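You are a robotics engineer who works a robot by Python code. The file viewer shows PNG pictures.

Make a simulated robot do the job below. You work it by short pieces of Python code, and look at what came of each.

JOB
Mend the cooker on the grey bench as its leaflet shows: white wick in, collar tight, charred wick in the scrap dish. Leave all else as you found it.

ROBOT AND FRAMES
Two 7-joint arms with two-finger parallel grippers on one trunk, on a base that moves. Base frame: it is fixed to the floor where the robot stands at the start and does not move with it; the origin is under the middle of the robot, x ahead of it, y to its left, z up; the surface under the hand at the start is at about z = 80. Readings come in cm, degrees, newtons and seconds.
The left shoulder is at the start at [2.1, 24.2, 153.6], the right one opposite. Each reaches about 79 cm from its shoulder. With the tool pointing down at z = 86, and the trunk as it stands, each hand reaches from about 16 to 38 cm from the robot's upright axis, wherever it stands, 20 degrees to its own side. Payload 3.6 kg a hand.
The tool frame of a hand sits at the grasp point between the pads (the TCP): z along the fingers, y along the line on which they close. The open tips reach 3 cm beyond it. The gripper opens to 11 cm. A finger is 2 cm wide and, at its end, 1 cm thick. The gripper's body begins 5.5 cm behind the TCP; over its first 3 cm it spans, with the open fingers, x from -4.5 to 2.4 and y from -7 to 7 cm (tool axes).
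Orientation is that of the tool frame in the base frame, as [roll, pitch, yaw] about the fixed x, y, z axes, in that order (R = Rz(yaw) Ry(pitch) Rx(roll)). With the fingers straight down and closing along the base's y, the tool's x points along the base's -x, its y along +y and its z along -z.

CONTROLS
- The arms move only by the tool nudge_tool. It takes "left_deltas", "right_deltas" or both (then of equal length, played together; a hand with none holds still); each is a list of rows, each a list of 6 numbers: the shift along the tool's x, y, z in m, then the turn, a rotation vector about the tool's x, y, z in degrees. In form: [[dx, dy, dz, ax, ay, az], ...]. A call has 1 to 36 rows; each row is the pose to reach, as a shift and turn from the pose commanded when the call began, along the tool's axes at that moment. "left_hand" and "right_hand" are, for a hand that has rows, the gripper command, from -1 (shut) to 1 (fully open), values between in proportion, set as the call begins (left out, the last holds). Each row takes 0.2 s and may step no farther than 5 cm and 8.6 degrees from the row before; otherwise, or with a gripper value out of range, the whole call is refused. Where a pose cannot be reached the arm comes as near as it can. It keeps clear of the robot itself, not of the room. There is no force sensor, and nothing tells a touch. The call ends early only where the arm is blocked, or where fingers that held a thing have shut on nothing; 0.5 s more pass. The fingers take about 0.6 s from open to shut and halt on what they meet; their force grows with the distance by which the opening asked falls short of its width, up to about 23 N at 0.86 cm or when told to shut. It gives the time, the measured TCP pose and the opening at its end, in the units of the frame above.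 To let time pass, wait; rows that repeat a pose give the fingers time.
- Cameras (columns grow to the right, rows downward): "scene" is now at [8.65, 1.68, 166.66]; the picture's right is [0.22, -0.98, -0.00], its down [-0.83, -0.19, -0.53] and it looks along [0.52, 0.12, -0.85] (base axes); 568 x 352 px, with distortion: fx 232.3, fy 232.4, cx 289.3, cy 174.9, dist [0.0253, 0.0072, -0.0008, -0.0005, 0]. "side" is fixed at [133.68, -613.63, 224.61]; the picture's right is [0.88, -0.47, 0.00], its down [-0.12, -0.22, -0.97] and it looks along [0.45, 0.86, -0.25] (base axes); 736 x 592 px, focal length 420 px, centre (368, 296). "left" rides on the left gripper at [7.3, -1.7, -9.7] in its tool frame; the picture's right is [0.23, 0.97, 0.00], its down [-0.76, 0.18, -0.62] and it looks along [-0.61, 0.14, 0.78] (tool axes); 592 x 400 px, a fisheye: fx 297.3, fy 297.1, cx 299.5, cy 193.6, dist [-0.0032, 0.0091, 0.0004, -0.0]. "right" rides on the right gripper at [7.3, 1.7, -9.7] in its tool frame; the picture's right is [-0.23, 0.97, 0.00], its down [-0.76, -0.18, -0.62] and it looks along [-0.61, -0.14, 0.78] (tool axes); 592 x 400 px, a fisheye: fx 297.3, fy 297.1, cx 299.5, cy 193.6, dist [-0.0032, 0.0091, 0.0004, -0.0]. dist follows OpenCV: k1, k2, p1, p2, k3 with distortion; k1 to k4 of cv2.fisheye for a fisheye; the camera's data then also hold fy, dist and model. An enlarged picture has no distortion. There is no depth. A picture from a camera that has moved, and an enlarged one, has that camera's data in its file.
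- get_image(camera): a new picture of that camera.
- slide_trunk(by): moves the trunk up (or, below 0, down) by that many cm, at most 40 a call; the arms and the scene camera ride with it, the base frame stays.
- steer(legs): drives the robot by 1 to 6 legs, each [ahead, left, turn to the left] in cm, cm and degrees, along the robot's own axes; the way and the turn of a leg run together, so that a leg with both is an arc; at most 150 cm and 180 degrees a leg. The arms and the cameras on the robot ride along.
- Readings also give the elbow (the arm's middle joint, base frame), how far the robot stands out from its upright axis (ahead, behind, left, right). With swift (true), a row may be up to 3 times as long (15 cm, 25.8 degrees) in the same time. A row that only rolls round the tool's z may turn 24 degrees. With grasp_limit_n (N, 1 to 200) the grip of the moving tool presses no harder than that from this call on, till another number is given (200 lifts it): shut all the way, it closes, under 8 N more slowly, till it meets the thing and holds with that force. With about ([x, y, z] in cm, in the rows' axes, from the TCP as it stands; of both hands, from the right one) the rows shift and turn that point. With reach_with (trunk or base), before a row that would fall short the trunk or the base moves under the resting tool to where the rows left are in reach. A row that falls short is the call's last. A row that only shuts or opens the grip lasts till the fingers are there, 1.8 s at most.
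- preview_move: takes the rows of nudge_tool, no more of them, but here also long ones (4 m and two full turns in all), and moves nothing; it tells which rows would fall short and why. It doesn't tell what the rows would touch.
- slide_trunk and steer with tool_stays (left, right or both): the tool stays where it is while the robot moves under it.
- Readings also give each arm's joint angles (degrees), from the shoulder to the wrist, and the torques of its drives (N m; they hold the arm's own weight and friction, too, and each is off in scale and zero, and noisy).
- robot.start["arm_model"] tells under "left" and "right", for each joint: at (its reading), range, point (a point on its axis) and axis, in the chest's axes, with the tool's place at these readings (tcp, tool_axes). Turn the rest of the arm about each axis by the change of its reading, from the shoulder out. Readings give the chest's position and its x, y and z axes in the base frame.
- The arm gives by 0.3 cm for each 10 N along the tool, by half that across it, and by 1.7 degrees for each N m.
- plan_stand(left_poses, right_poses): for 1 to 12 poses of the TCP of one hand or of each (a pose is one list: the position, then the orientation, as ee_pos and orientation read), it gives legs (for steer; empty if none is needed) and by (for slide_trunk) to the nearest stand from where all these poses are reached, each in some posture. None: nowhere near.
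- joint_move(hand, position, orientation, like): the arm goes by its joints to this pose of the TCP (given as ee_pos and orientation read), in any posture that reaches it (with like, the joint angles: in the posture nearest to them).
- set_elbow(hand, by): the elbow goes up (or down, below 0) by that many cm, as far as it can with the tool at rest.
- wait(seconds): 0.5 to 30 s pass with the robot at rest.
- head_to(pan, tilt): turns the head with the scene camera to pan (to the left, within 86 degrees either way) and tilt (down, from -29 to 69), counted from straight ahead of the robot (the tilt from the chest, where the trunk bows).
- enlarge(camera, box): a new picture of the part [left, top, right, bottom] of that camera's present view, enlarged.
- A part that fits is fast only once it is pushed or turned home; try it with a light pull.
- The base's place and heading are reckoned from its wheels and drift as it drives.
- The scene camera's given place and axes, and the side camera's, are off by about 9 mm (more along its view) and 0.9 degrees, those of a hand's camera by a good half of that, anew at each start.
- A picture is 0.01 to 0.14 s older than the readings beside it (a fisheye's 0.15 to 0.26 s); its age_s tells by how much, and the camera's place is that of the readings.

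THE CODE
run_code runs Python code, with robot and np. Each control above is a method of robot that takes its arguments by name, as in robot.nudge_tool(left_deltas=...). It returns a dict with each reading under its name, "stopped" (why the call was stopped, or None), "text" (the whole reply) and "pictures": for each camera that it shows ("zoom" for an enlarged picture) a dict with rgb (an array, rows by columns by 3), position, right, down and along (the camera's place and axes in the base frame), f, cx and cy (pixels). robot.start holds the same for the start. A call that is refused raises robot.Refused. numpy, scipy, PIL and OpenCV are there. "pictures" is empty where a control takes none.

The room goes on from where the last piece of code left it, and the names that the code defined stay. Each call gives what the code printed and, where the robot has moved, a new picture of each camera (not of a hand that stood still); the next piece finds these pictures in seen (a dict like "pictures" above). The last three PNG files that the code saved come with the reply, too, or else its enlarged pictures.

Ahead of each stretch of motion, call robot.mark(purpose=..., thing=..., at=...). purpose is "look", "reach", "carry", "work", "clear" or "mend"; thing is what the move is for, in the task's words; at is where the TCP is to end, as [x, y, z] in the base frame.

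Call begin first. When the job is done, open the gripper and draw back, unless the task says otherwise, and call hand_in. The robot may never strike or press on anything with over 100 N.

Request:
begin()

```text
The code runs in /workdir/runs/start0.
clock: 0.0
left_ee_pos: [35.62, 20.59, 110.14]
left_orientation: [-180.0, 0.0, 180.0]
left_opening: 11.01
left_joint angles: [4.6, -1.9, -4.7, 104.0, 51.9, -139.3, 57.8]
left_joint torques: [6.91, -1.19, -0.38, 7.41, 0.03, 0.01, 0.02]
left_elbow: [7.51, 22.8, 122.68]
right_ee_pos: [38.81, -14.03, 105.44]
right_orientation: [-180.0, 0.0, -180.0]
right_opening: 10.99
right_joint angles: [63.3, 27.2, -107.5, 86.1, -134.8, 71.3, -130.3]
right_joint torques: [11.83, 1.48, 3.21, 1.09, 0.09, 0.34, 0.06]
right_elbow: [27.82, -35.92, 139.83]
trunk travel left (down, up): [-64.9, 11.4]
robot x, y, heading: [-0.33, -0.1, -0.2]
stands out: [44.7, 28.0, 29.7, 43.3]
chest position: [0.18, 0.05, 153.57]
chest axes: [[1.0, 0.0, -0.0033], [0.0, 1.0, 0.0], [0.0033, 0.0, 1.0]]
head pan, tilt: [12.7, 57.8]
at 0 s; pictures: scene, right, left, side
```

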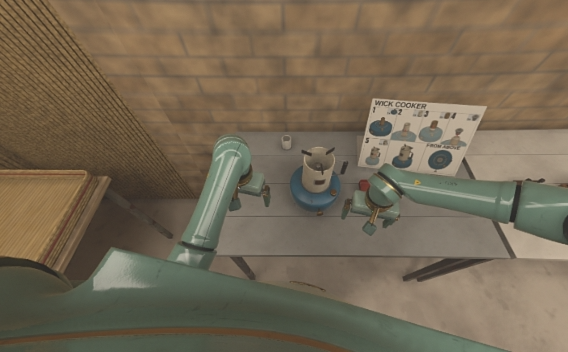

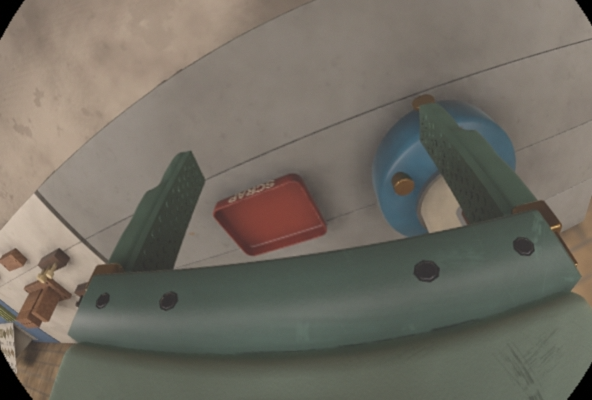

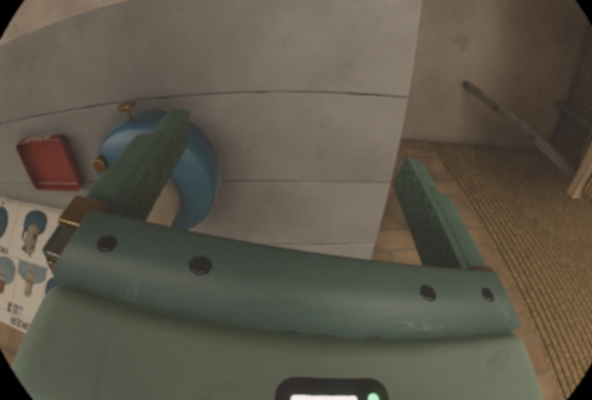

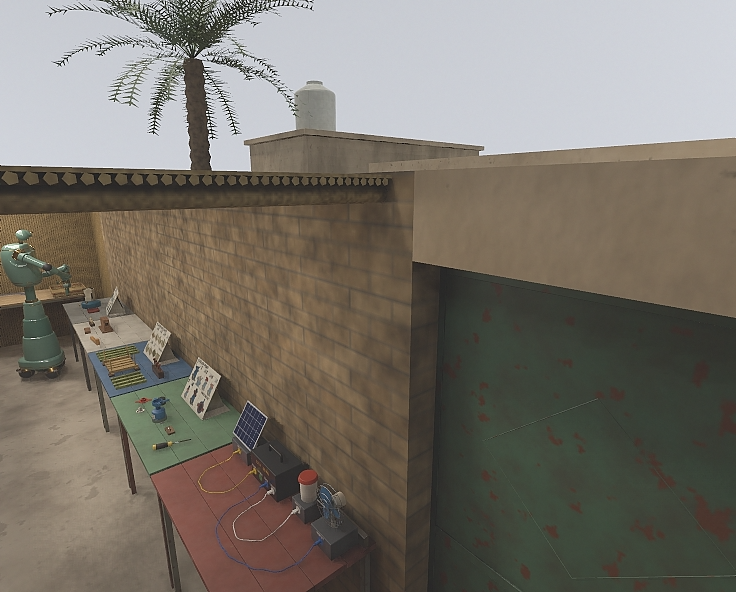

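```python
from PIL import Image
def save(p,name,scale=1):
    im=Image.fromarray(p['rgb'])
    if scale!=1: im=im.resize((int(im.width*scale),int(im.height*scale)),Image.LANCZOS)
    im.save(name)
r=robot.enlarge(camera='scene',box=[355,92,490,182]); z=r['pictures']['zoom']; print(z['rgb'].shape, {k:v for k,v in z.items() if k!='rgb'}); save(z,'a.png')
r=robot.enlarge(camera='scene',box=[270,125,380,225]); z=r['pictures']['zoom']; save(z,'b.png')
print(r['text'])
print(robot.start.keys())
print(robot.start['arm_model'])
```

```text
(351, 568, 3) {'position': array([  8.65,   1.68, 166.66]), 'right': array([ 2.200e-01, -9.755e-01, -1.000e-04]), 'down': array([-0.8261, -0.1862, -0.5319]), 'along': array([ 0.5189,  0.1171, -0.8468]), 'f': 911.4, 'cx': -230.1, 'cy': 323.0, 'age_s': 0.049}
3.52 times; it has an f, cx and cy of its own
dict_keys(['stopped', 'text', 'clock', 'left_ee_pos', 'left_orientation', 'left_opening', 'left_joint angles', 'left_joint torques', 'left_elbow', 'right_ee_pos', 'right_orientation', 'right_opening', 'right_joint angles', 'right_joint torques', 'right_elbow', 'trunk travel left (down, up)', 'robot x, y, heading', 'stands out', 'chest position', 'chest axes', 'head pan, tilt', 'pictures', 'arm_model'])
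{'left': {'at': [4.59, -1.9, -4.71, 104.02, 51.86, -139.33, 57.79], 'range': [[-66.0, 170.0], [-23.0, 147.0], [-147.0, 147.0], [2.0, 144.0], [-164.0, 164.0], [-164.0, 164.0], [-172.0, 172.0]], 'point': [[1.95, 17.37, 0.03], [1.95, 24.17, 0.03], [2.7, 23.86, -9.3], [7.35, 22.9, -30.82], [16.98, 22.09, -30.61], [35.47, 20.69, -24.31], [35.49, 20.69, -29.81]], 'axis': [[0.0, -1.0, 0.0], [0.9968, 0.0, 0.0804], [-0.0804, 0.0332, 0.9962], [-0.0845, -0.9961, 0.0264], [-0.9441, 0.0715, -0.3217], [-0.7344, -0.4615, 0.4977], [-0.0033, 0.0, 1.0]], 'slides': [False, False, False, False, False, False, False], 'tcp': [35.54, 20.69, -43.31], 'tool_axes': [[-1.0, 0.0, -0.0033], [0.0, 1.0, 0.0], [0.0033, 0.0, -1.0]]}, 'right': {'at': [63.29, 27.16, -107.48, 86.06, -134.81, 71.26, -130.32], 'range': [[-66.0, 170.0], [-23.0, 147.0], [-147.0, 147.0], [2.0, 144.0], [-164.0, 164.0], [-164.0, 164.0], [-172.0, 172.0]], 'point': [[1.95, -17.36, 0.03], [1.95, -24.17, 0.03], [9.39, -28.44, -3.71], [27.49, -35.94, -13.8], [32.59, -29.92, -19.39], [38.62, -13.96, -28.99], [38.64, -13.96, -34.49]], 'axis': [[0.0, -1.0, 0.0], [-0.4492, 0.0, -0.8934], [0.7949, -0.4565, -0.3997], [0.551, 0.2673, 0.7905], [0.3081, 0.8152, -0.4904], [-0.6586, 0.5602, -0.5024], [0.0031, -0.0003, -1.0]], 'slides': [False, False, False, False, False, False, False], 'tcp': [38.68, -13.96, -47.99], 'tool_axes': [[-1.0, 0.0001, -0.0031], [0.0001, 1.0, -0.0003], [0.0031, -0.0003, -1.0]]}}
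at 0 s; pictures: a.png, b.png
```

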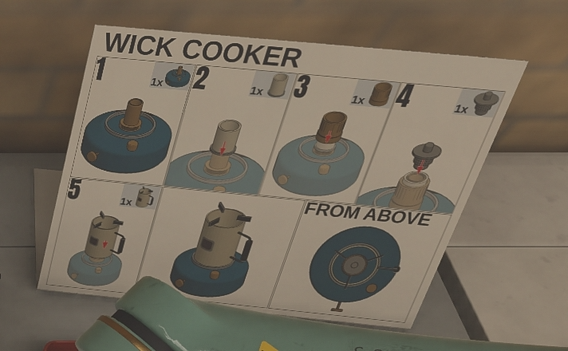

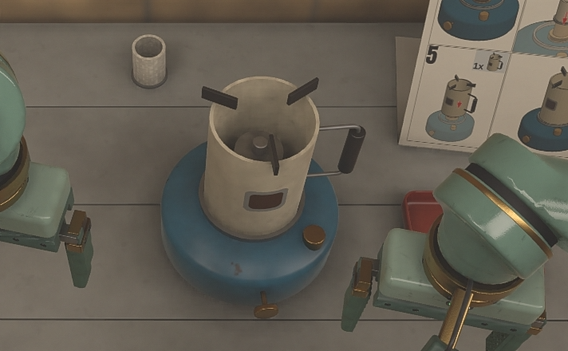

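```python
def zoom(cam,box):
    return robot.enlarge(camera=cam,box=box)['pictures']['zoom']
def tile(ps,name,cols=2,scale=1):
    ims=[Image.fromarray(p['rgb']) for p in ps]
    w=max(i.width for i in ims);h=max(i.height for i in ims)
    rows=(len(ims)+cols-1)//cols
    T=Image.new('RGB',(w*cols,h*rows))
    for k,i in enumerate(ims): T.paste(i,((k%cols)*w,(k//cols)*h))
    if scale!=1: T=T.resize((int(T.width*scale),int(T.height*scale)),Image.LANCZOS)
    T.save(name)
ps=[zoom('scene',b) for b in ([365,104,397,140],[390,106,422,143],[416,108,452,145],[440,108,484,150])]
tile(ps,'a.png',2,1.5)
ps=[zoom('scene',b) for b in ([360,135,392,170],[385,138,425,173],[420,140,468,178])]
tile(ps,'b.png',2,1.5)
ps=[zoom('scene',b) for b in ([295,140,355,190],[285,170,350,220],[272,130,302,155])]
tile(ps,'c.png',2,1.5)
```

```text
at 0 s; pictures: a.png, b.png, c.png
```

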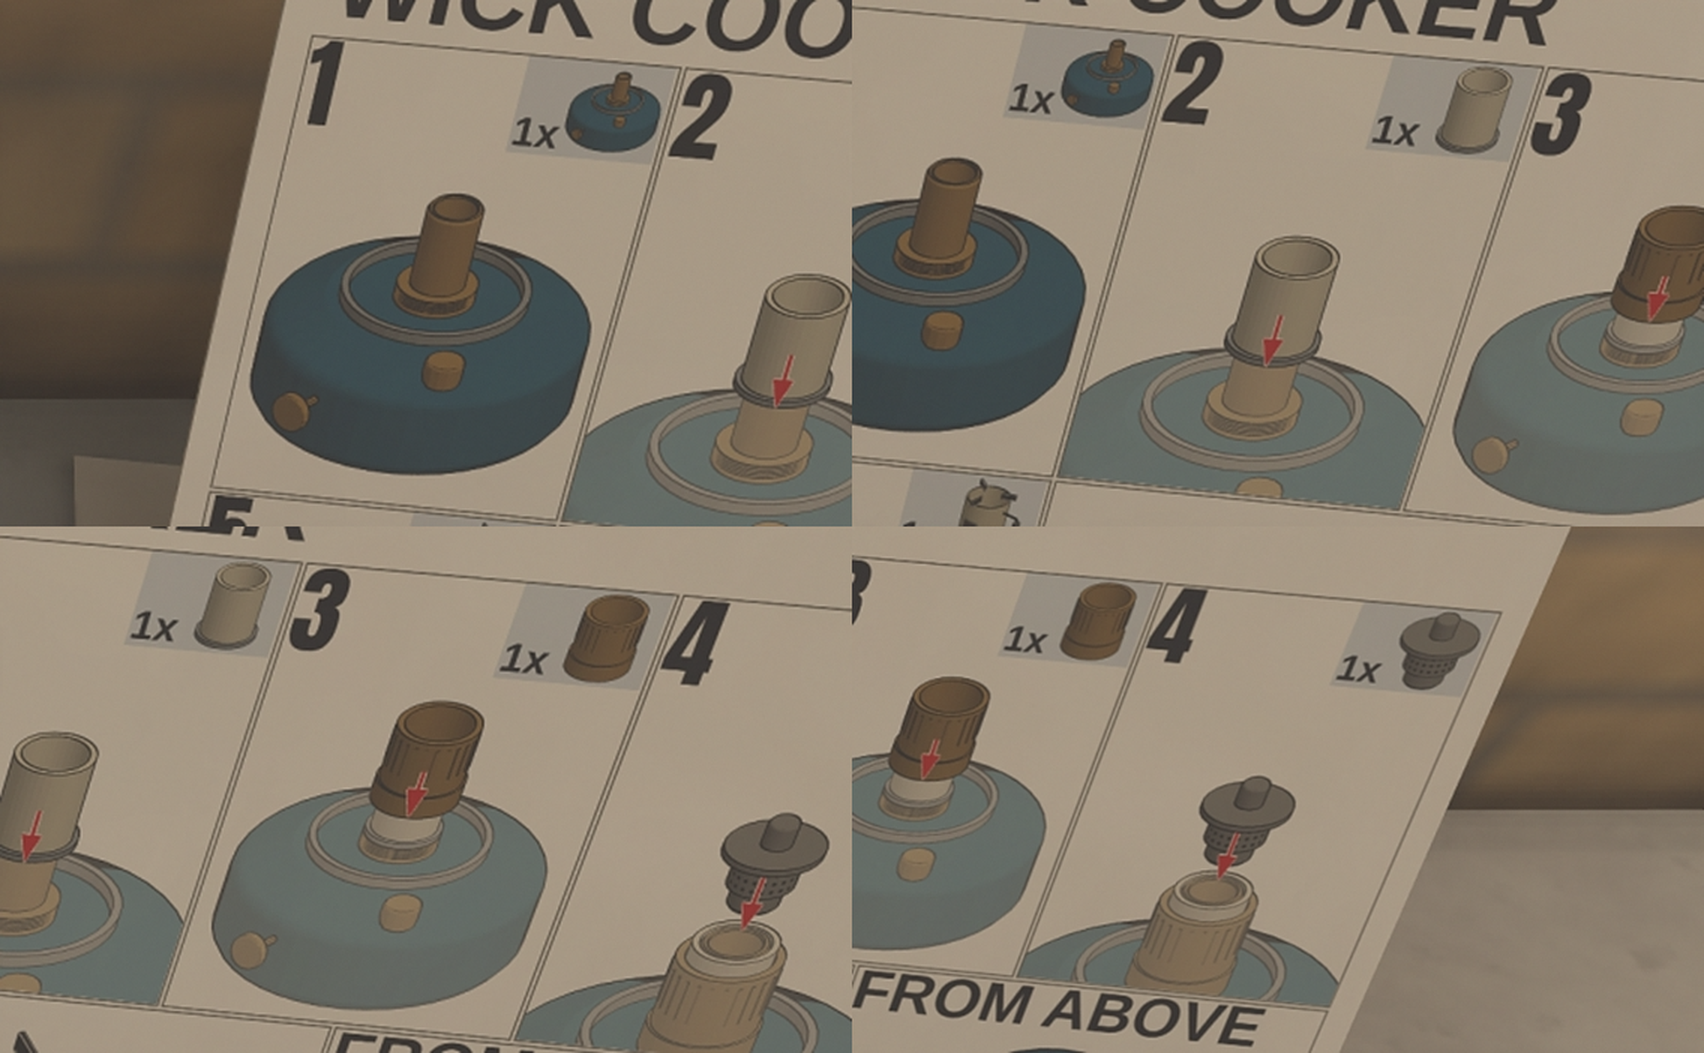

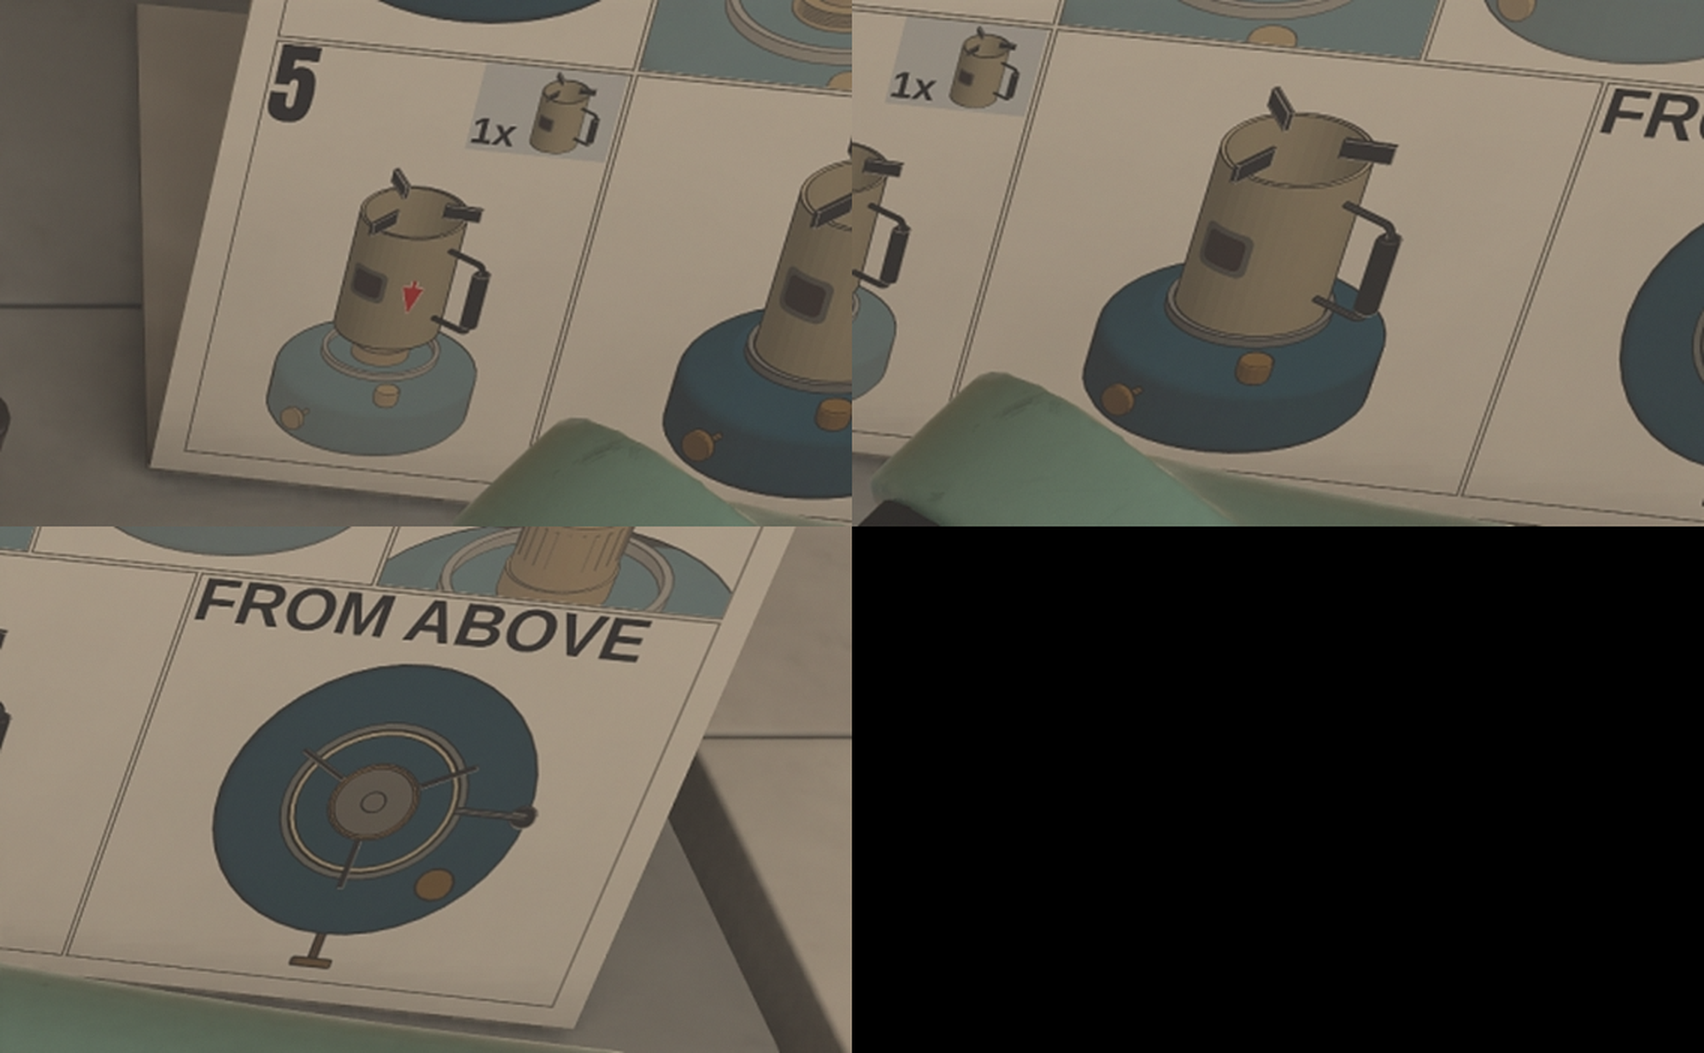

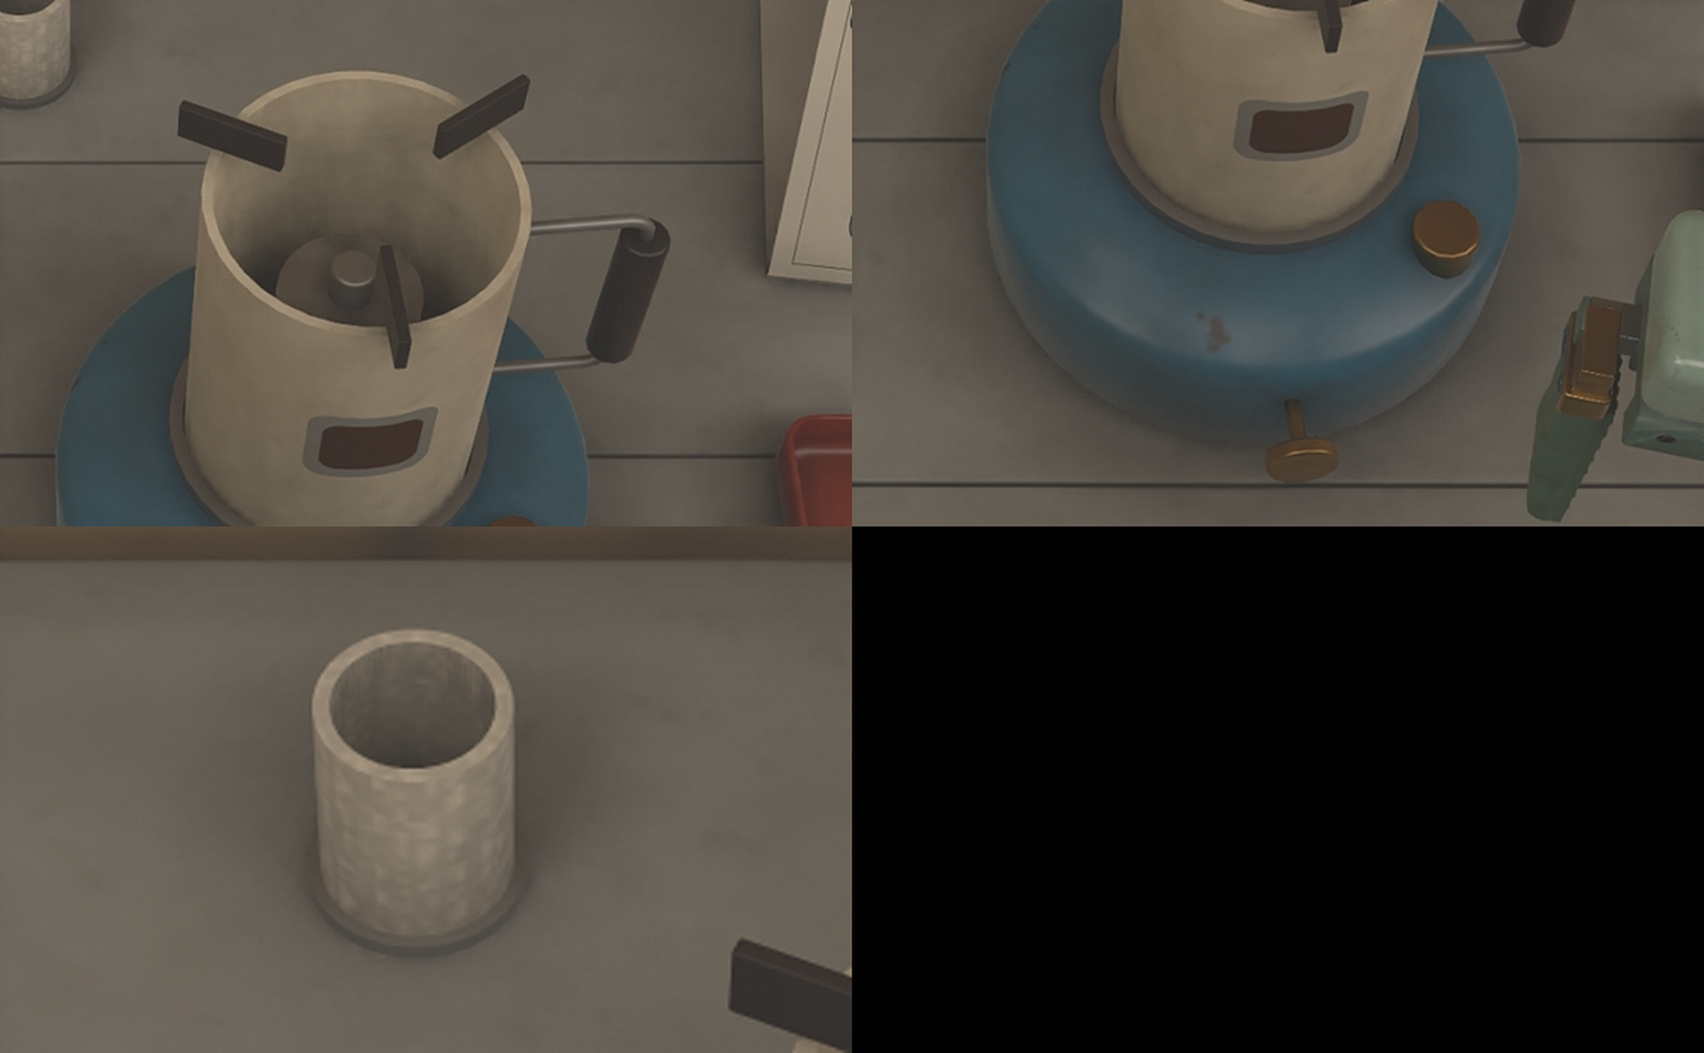

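```python
import cv2
from scipy.spatial.transform import Rotation as Rot
S=robot.start
for k,p in S['pictures'].items(): print(k,{a:b for a,b in p.items() if a!='rgb'})
zs=zoom('side',[55,275,135,335]); zr=zoom('right',[350,70,530,250]); zl=zoom('left',[70,90,240,240])
for z in (zs,zr,zl): print({a:b for a,b in z.items() if a!='rgb'}, z['rgb'].shape)
save(zs,'a.png',1.5);save(zr,'b.png',2);save(zl,'c.png',2)
```

```text
scene {'position': array([  8.65,   1.68, 166.66]), 'right': array([ 2.200e-01, -9.755e-01, -1.000e-04]), 'down': array([-0.8261, -0.1862, -0.5319]), 'along': array([ 0.5189,  0.1171, -0.8468]), 'f': 232.3, 'cx': 289.3, 'cy': 174.9, 'fy': 232.4, 'dist': array([ 0.0253,  0.0072, -0.0008, -0.0005,  0.    ]), 'model': 'radial', 'age_s': 0.049}
right {'position': array([ 31.54, -12.21, 115.2 ]), 'right': array([ 2.265e-01,  9.740e-01, -9.000e-04]), 'down': array([ 0.7623, -0.1768,  0.6226]), 'along': array([ 0.6062, -0.1417, -0.7826]), 'f': 297.3, 'cx': 299.5, 'cy': 193.6, 'fy': 297.1, 'dist': array([-0.0032,  0.0091,  0.0004, -0.    ]), 'model': 'fisheye', 'age_s': 0.182}
left {'position': array([ 28.31,  19.04, 119.83]), 'right': array([-0.2257,  0.9742,  0.0014]), 'down': array([0.7622, 0.1757, 0.623 ]), 'along': array([ 0.6067,  0.1417, -0.7822]), 'f': 297.3, 'cx': 299.5, 'cy': 193.6, 'fy': 297.1, 'dist': array([-0.0032,  0.0091,  0.0004, -0.    ]), 'model': 'fisheye', 'age_s': 0.202}
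side {'position': array([ 133.68, -613.63,  224.61]), 'right': array([ 0.8835, -0.4685,  0.    ]), 'down': array([-0.1156, -0.218 , -0.9691]), 'along': array([ 0.454 ,  0.8562, -0.2468]), 'f': 419.9, 'cx': 368.0, 'cy': 296.0, 'age_s': 0.073}
{'position': array([ 133.68, -613.63,  224.61]), 'right': array([ 0.8835, -0.4685,  0.    ]), 'down': array([-0.1156, -0.218 , -0.9691]), 'along': array([ 0.454 ,  0.8562, -0.2468]), 'f': 3863.3, 'cx': 2879.6, 'cy': 213.2, 'age_s': 0.073} (592, 736, 3)
{'position': array([ 31.54, -12.21, 115.2 ]), 'right': array([ 2.265e-01,  9.740e-01, -9.000e-04]), 'down': array([ 0.7623, -0.1768,  0.6226]), 'along': array([ 0.6062, -0.1417, -0.7826]), 'f': 667.2, 'cx': -115.3, 'cy': 404.3, 'age_s': 0.182} (592, 592, 3)
{'position': array([ 28.31,  19.04, 119.83]), 'right': array([-0.2257,  0.9742,  0.0014]), 'down': array([0.7622, 0.1757, 0.623 ]), 'along': array([ 0.6067,  0.1417, -0.7822]), 'f': 719.0, 'cx': 738.0, 'cy': 391.0, 'age_s': 0.202} (592, 592, 3)
at 0 s; pictures: a.png, b.png, c.png
```

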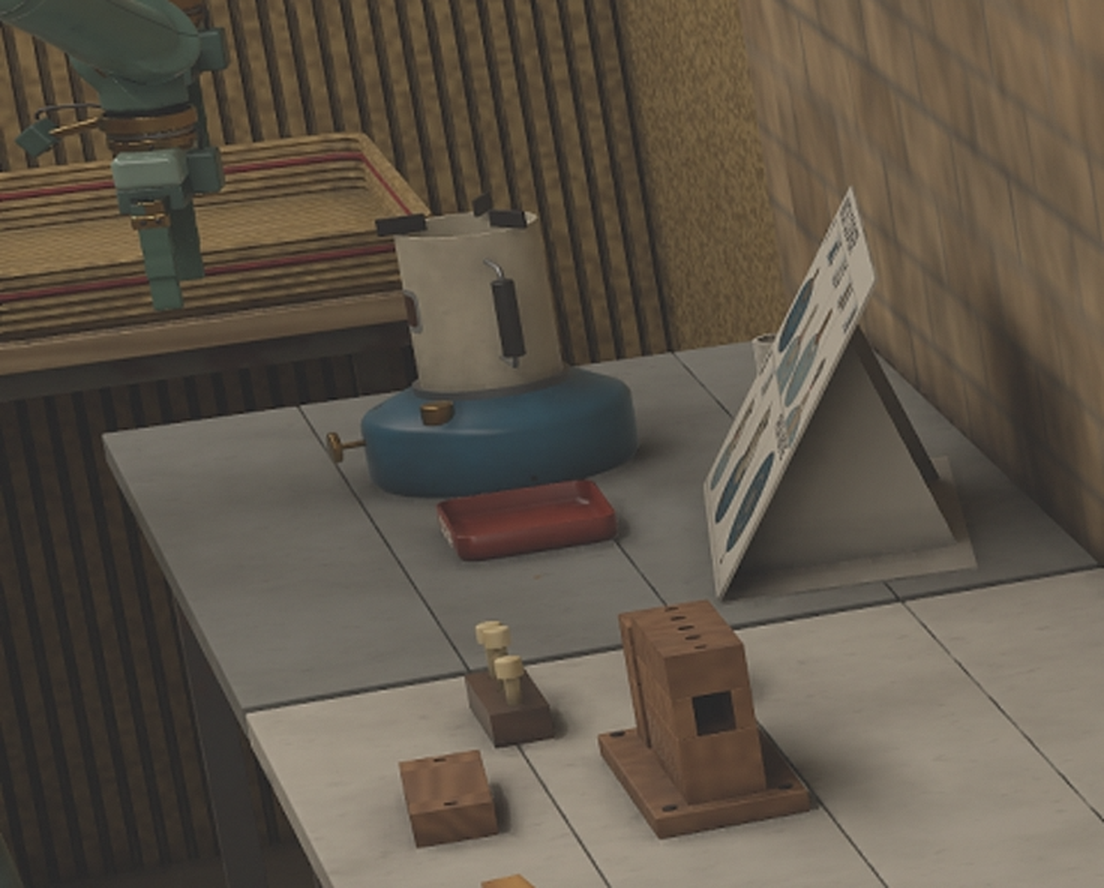

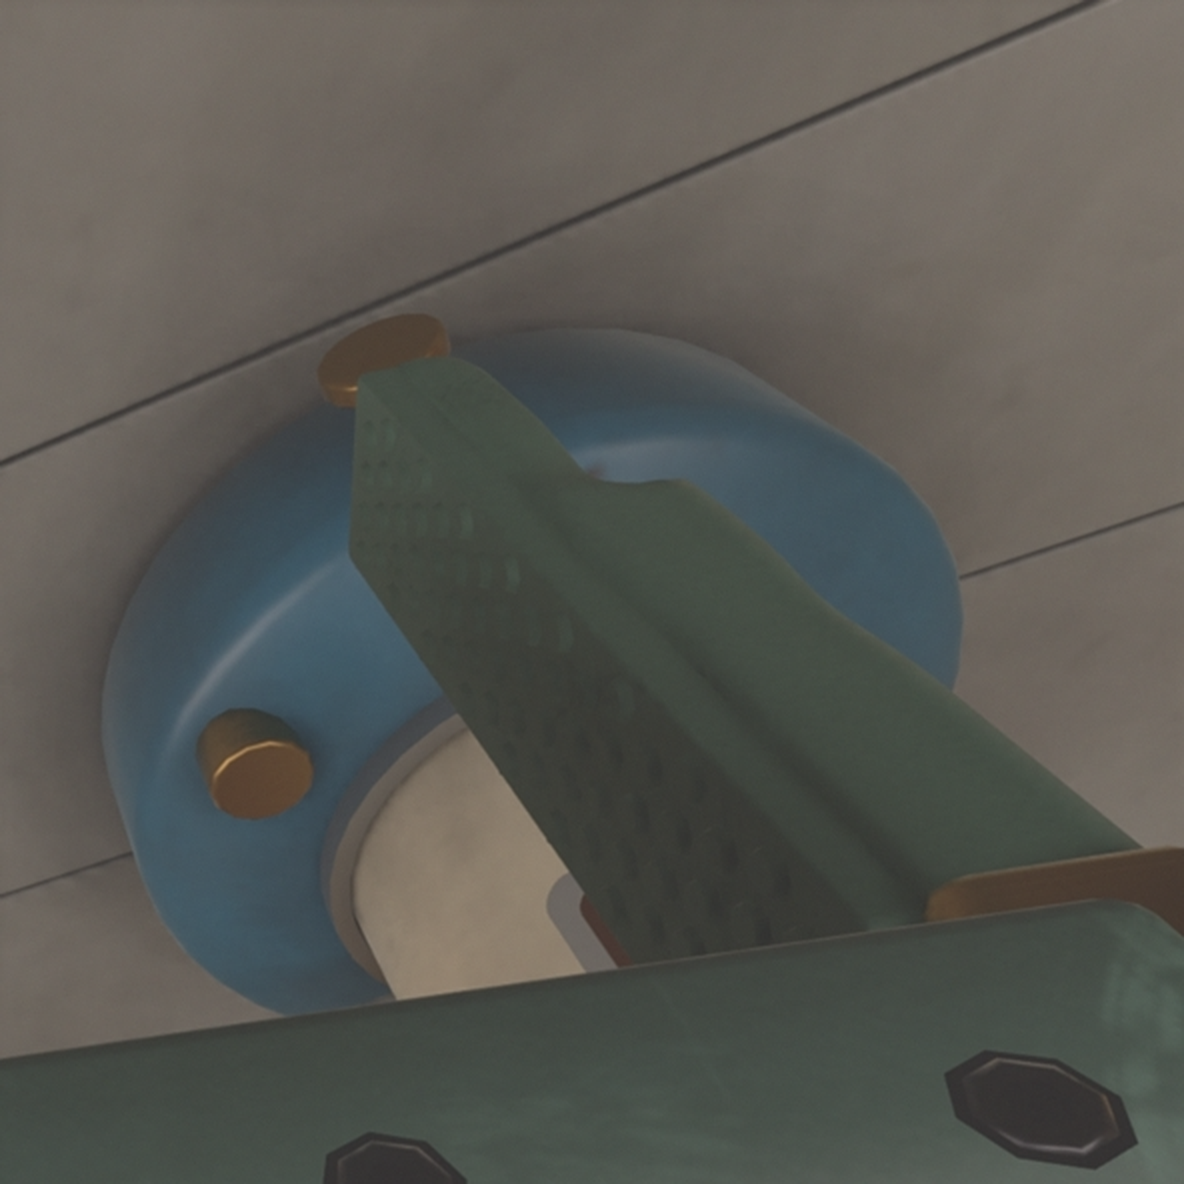

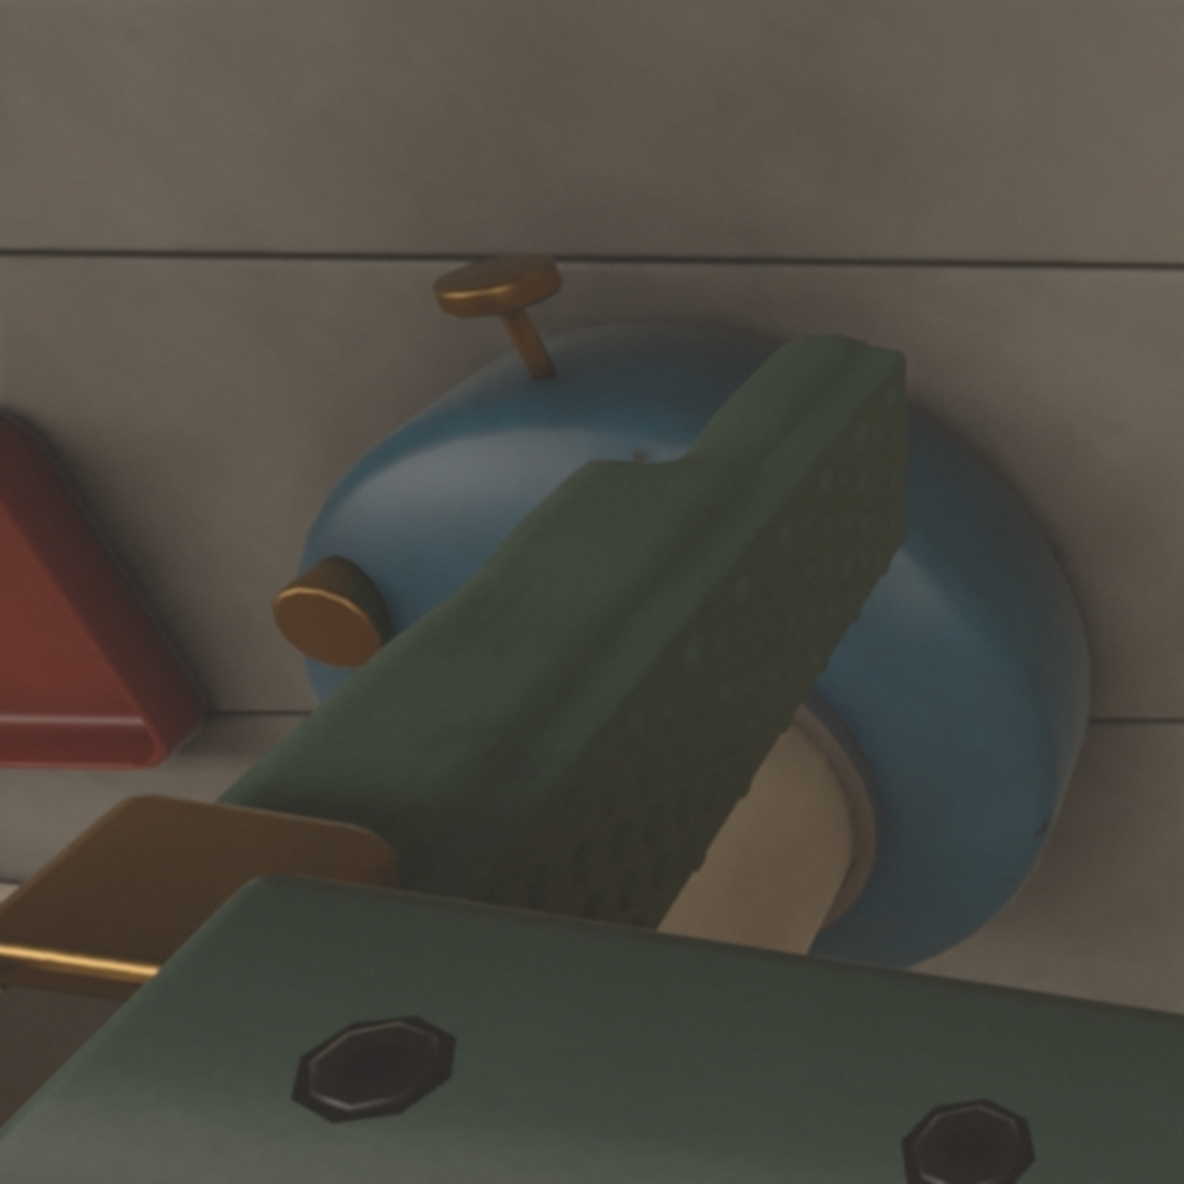

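```python
np.set_printoptions(precision=2,suppress=True,linewidth=150)
def axes(p):
    M=np.array([p['right'],p['down'],p['along']]).T
    u,s,vt=np.linalg.svd(M); return u@vt
def ray(p,u,v):
    fy=p.get('fy',p['f'])
    if 'dist' in p:
        K=np.array([[p['f'],0,p['cx']],[0,fy,p['cy']],[0,0,1.]])
        pt=np.array([[[u,v]]],float)
        q=(cv2.fisheye.undistortPoints(pt,K,np.array(p['dist'],float)) if p['model']=='fisheye' else cv2.undistortPoints(pt,K,np.array(p['dist'],float)))[0,0]
    else: q=[(u-p['cx'])/p['f'],(v-p['cy'])/fy]
    d=axes(p)@np.array([q[0],q[1],1]); return np.array(p['position'],float),d/np.linalg.norm(d)
def proj(p,X):
    X=np.atleast_2d(np.array(X,float)); c=(X-p['position'])@axes(p); fy=p.get('fy',p['f'])
    if 'dist' in p:
        K=np.array([[p['f'],0,p['cx']],[0,fy,p['cy']],[0,0,1.]])
        if p['model']=='fisheye': return cv2.fisheye.projectPoints(c[:,None,:],np.zeros(3),np.zeros(3),K,np.array(p['dist'],float))[0][:,0]
        return cv2.projectPoints(c,np.zeros(3),np.zeros(3),K,np.array(p['dist'],float))[0][:,0]
    return np.c_[p['cx']+p['f']*c[:,0]/c[:,2],p['cy']+fy*c[:,1]/c[:,2]]
def onz(p,u,v,z):
    o,d=ray(p,u,v); return o+d*(z-o[2])/d[2]
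def tri(*rs):
    A=np.zeros((3,3));b=np.zeros(3)
    for o,d in rs:
        P=np.eye(3)-np.outer(d,d);A+=P;b+=P@o
    X=np.linalg.solve(A,b)
    return X,np.array([np.linalg.norm(np.cross(X-o,d)) for o,d in rs])
zc=zoom('scene',[280,140,360,220]); save(zc,'a.png',2); print(zc['rgb'].shape,zc['f'])
print('cap',tri(ray(zr,261/2,780/2),ray(zl,328/2,627/2)))
print('rust',tri(ray(zr,596/2,471/2),ray(zl,641/2,456/2)))
print('knob',tri(ray(zr,384/2,360/2),ray(zl,498/2,286/2)))
sc=S['pictures']['scene']
for n,uv in dict(benchFL=(217,255),benchFR=(513,259),back=(300,131),wickbase=(286.6,146.5)).items(): print(n,onz(sc,*uv,80))
for z in (79,80,81):
  print(z,onz(zr,0,464/2,z),onz(zr,1090/2,2/2,z),onz(zl,0,252/2,z),onz(zl,1183/2,265/2,z))
  print(z,onz(zr,0,895/2,z),onz(zr,1183/2,507/2,z),onz(zl,250/2,713/2,z),onz(zl,1183/2,720/2,z))
```

```text
(351, 568, 3) 1020.8
cap (array([53.98, -4.86, 88.75]), array([0.06, 0.06]))
rust (array([48.02,  2.79, 87.4 ]), array([0.1, 0.1]))
knob (array([45.42, -1.11, 85.2 ]), array([0.13, 0.13]))
benchFL [22.75 31.58 80.  ]
benchFR [ 45.01 -70.41  80.  ]
back [88.15 14.14 80.  ]
wickbase [77.06 18.44 80.  ]
79 [48.75 -9.44 79.  ] [43.08 16.79 79.  ] [ 50.77 -18.15  79.  ] [43.67 14.17 79.  ]
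79 [ 65.42 -11.47  79.  ] [57.94 24.22 79.  ] [ 66.59 -15.97  79.  ] [59.58 15.79 79.  ]
80 [48.27 -9.51 80.  ] [42.76 15.99 80.  ] [ 50.22 -17.24  80.  ] [43.29 14.29 80.  ]
80 [ 64.48 -11.49  80.  ] [57.21 23.21 80.  ] [ 65.66 -15.11  80.  ] [58.81 15.87 80.  ]
81 [47.8  -9.59 81.  ] [42.44 15.19 81.  ] [ 49.67 -16.33  81.  ] [42.92 14.41 81.  ]
81 [ 63.54 -11.51  81.  ] [56.48 22.21 81.  ] [ 64.72 -14.25  81.  ] [58.05 15.95 81.  ]
at 0 s; pictures: a.png
```

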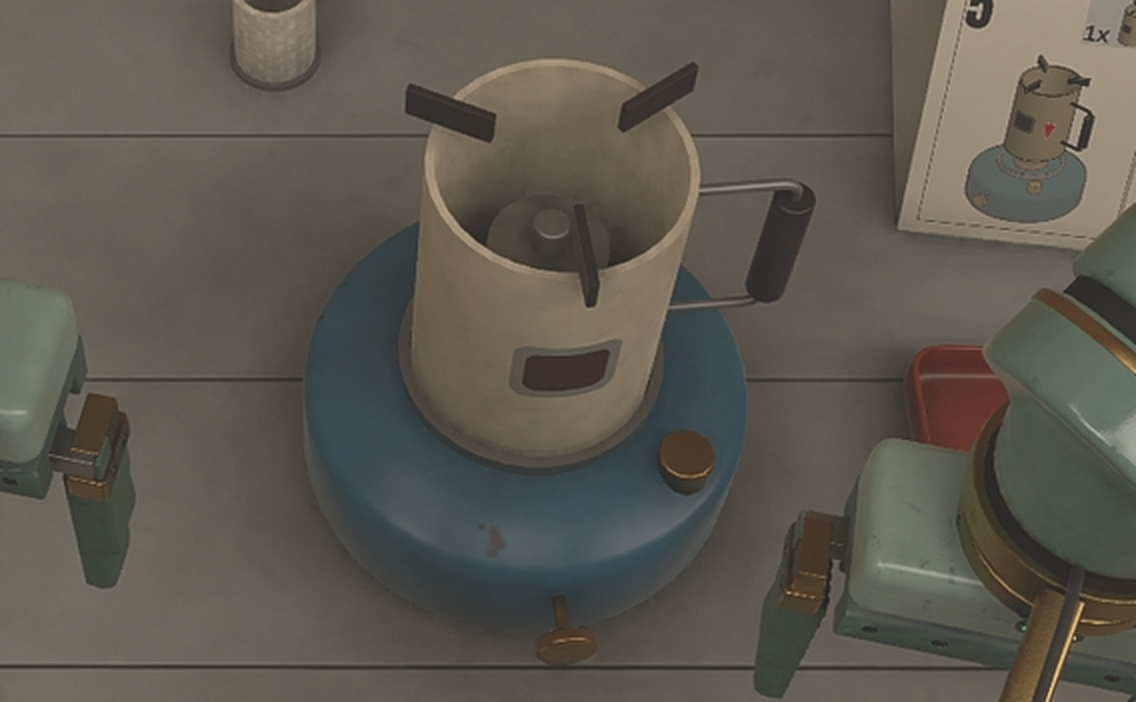

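```python
from scipy.optimize import least_squares
print('cap',tri(ray(zr,261/2,780/2),ray(zl,328/2,627/2),ray(zc,686/2,455/2)), onz(zc,686/2,455/2,88.75))
print('rust',tri(ray(zr,596/2,471/2),ray(zl,641/2,456/2),ray(zc,494/2,542/2)),onz(zc,494/2,542/2,87.4))
print('knob',tri(ray(zr,384/2,360/2),ray(zl,498/2,286/2),ray(zc,566/2,647/2)),onz(zc,566/2,647/2,85.2))
def circ(p,pts,z,s=1):
    P=np.array([onz(p,u/s,v/s,z)[:2] for u,v in pts])
    A=np.c_[2*P,np.ones(len(P))];c=np.linalg.lstsq(A,(P**2).sum(1),rcond=None)[0]
    r=np.sqrt(c[2]+c[0]**2+c[1]**2);return np.array([c[0],c[1],r,np.std(np.linalg.norm(P-c[:2],axis=1))])
rim=[(424,160),(555,58),(700,170),(560,279),(460,240),(660,245)]
ring=[(399,345),(430,424),(535,466),(640,425),(663,360)]
for z in (86,87,88,89,90): print('ring',z,circ(zc,ring,z,2))
for z in (100,101,102,103,104,105): print('rim',z,circ(zc,rim,z,2))
for z in (80,81): print('seam',z,onz(zc,100/2,666/2,z),onz(zc,1000/2,667/2,z),onz(zc,100/2,379/2,z),onz(zc,900/2,380/2,z))
for z in (98,99,100,101): print('htop',z,onz(zc,796/2,199/2,z))
for z in (90,91,92,93): print('hbot',z,onz(zc,765/2,288/2,z))
# side: heights on plane y
def ony(p,u,v,y):
    o,d=ray(p,u,v); return o+d*(y-o[1])/d[1]
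for n,uv,y in (('rim',(466,224),2),('ringL',(410,388),2),('ringR',(570,375),2),('tankbotL',(370,478),2),('tankbotR',(637,447),2),('htop',(503,279),-8),('hbot',(513,356),-8),('tip',(168,308),-20),('cap',(436,405),-5),('knob',(335,447),-1)):
    print(n,ony(zs,uv[0]/1.5,uv[1]/1.5,y))
```

```text
cap (array([53.45, -5.07, 88.83]), array([0.32, 0.57, 0.86])) [52.65 -5.5  88.75]
rust (array([47.82,  2.44, 87.4 ]), array([0.28, 0.45, 0.67])) [47.42  1.87 87.4 ]
knob (array([45.1 , -1.43, 85.08]), array([0.36, 0.56, 0.87])) [44.31 -1.96 85.2 ]
ring 86 [58.08  1.89  6.08  0.05]
ring 87 [57.47  1.89  6.    0.05]
ring 88 [56.85  1.89  5.93  0.05]
ring 89 [56.24  1.88  5.85  0.04]
ring 90 [55.63  1.88  5.78  0.04]
rim 100 [58.39  2.1   5.51  0.08]
rim 101 [57.64  2.1   5.42  0.08]
rim 102 [56.9   2.09  5.34  0.08]
rim 103 [56.15  2.08  5.26  0.08]
rim 104 [55.4   2.08  5.18  0.08]
rim 105 [54.66  2.07  5.09  0.08]
seam 80 [41.05 18.18 80.  ] [ 49.94 -21.44  80.  ] [55.48 22.23 80.  ] [ 64.04 -16.03  80.  ]
seam 81 [40.68 17.99 81.  ] [ 49.46 -21.17  81.  ] [54.93 21.99 81.  ] [ 63.4  -15.83  81.  ]
htop 98 [60.26 -7.61 98.  ]
htop 99 [59.51 -7.48 99.  ]
htop 100 [ 58.76  -7.34 100.  ]
htop 101 [ 58.01  -7.2  101.  ]
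hbot 90 [61.11 -7.8  90.  ]
hbot 91 [60.43 -7.67 91.  ]
hbot 92 [59.74 -7.55 92.  ]
hbot 93 [59.06 -7.43 93.  ]
rim [ 64.52   2.   103.33]
ringL [58.21  2.   88.72]
ringR [70.51  2.   88.42]
tankbotL [54.04  2.   80.78]
tankbotR [74.77  2.   81.  ]
htop [ 67.71  -8.   100.  ]
hbot [67.49 -8.   92.9 ]
tip [ 44.71 -20.   102.72]
cap [60.78 -5.   88.47]
knob [52.24 -1.   84.68]
at 0 s; pictures: none, as the robot has not moved
```

```python
z1=zoom('side',[0,220,140,390]); save(z1,'a.png',1.8)
z2=zoom('side',[0,290,110,390]); save(z2,'b.png',1.6)
z3=zoom('scene',[190,110,540,340]); save(z3,'c.png',2.2)
print(robot.plan_stand(left_poses=[[58,2.6,94,180,0,180],[58,2.6,110,180,0,180],[78,19,85,180,0,180]],right_poses=[[60.5,-7,98,180,0,180],[60.5,-7,116,180,0,180],[58,2.6,94,180,0,180]]))
print(robot.plan_stand(left_poses=[[58,2.6,94,180,0,180],[58,2.6,110,180,0,180]],right_poses=[[60.5,-7,98,180,0,180],[60.5,-7,116,180,0,180],[58,2.6,94,180,0,180]]))
```

```text
{'stopped': None, 'text': 'legs: [[22.5, 0.0, 0.0]]\nby: -40.0', 'legs': [[22.5, 0.0, 0.0]], 'by': -40.0, 'pictures': {}}
{'stopped': None, 'text': 'legs: [[15.0, 0.0, 0.0]]\nby: -30.0', 'legs': [[15.0, 0.0, 0.0]], 'by': -30.0, 'pictures': {}}
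at 0 s; pictures: scene, side, a.png, b.png, c.png
```

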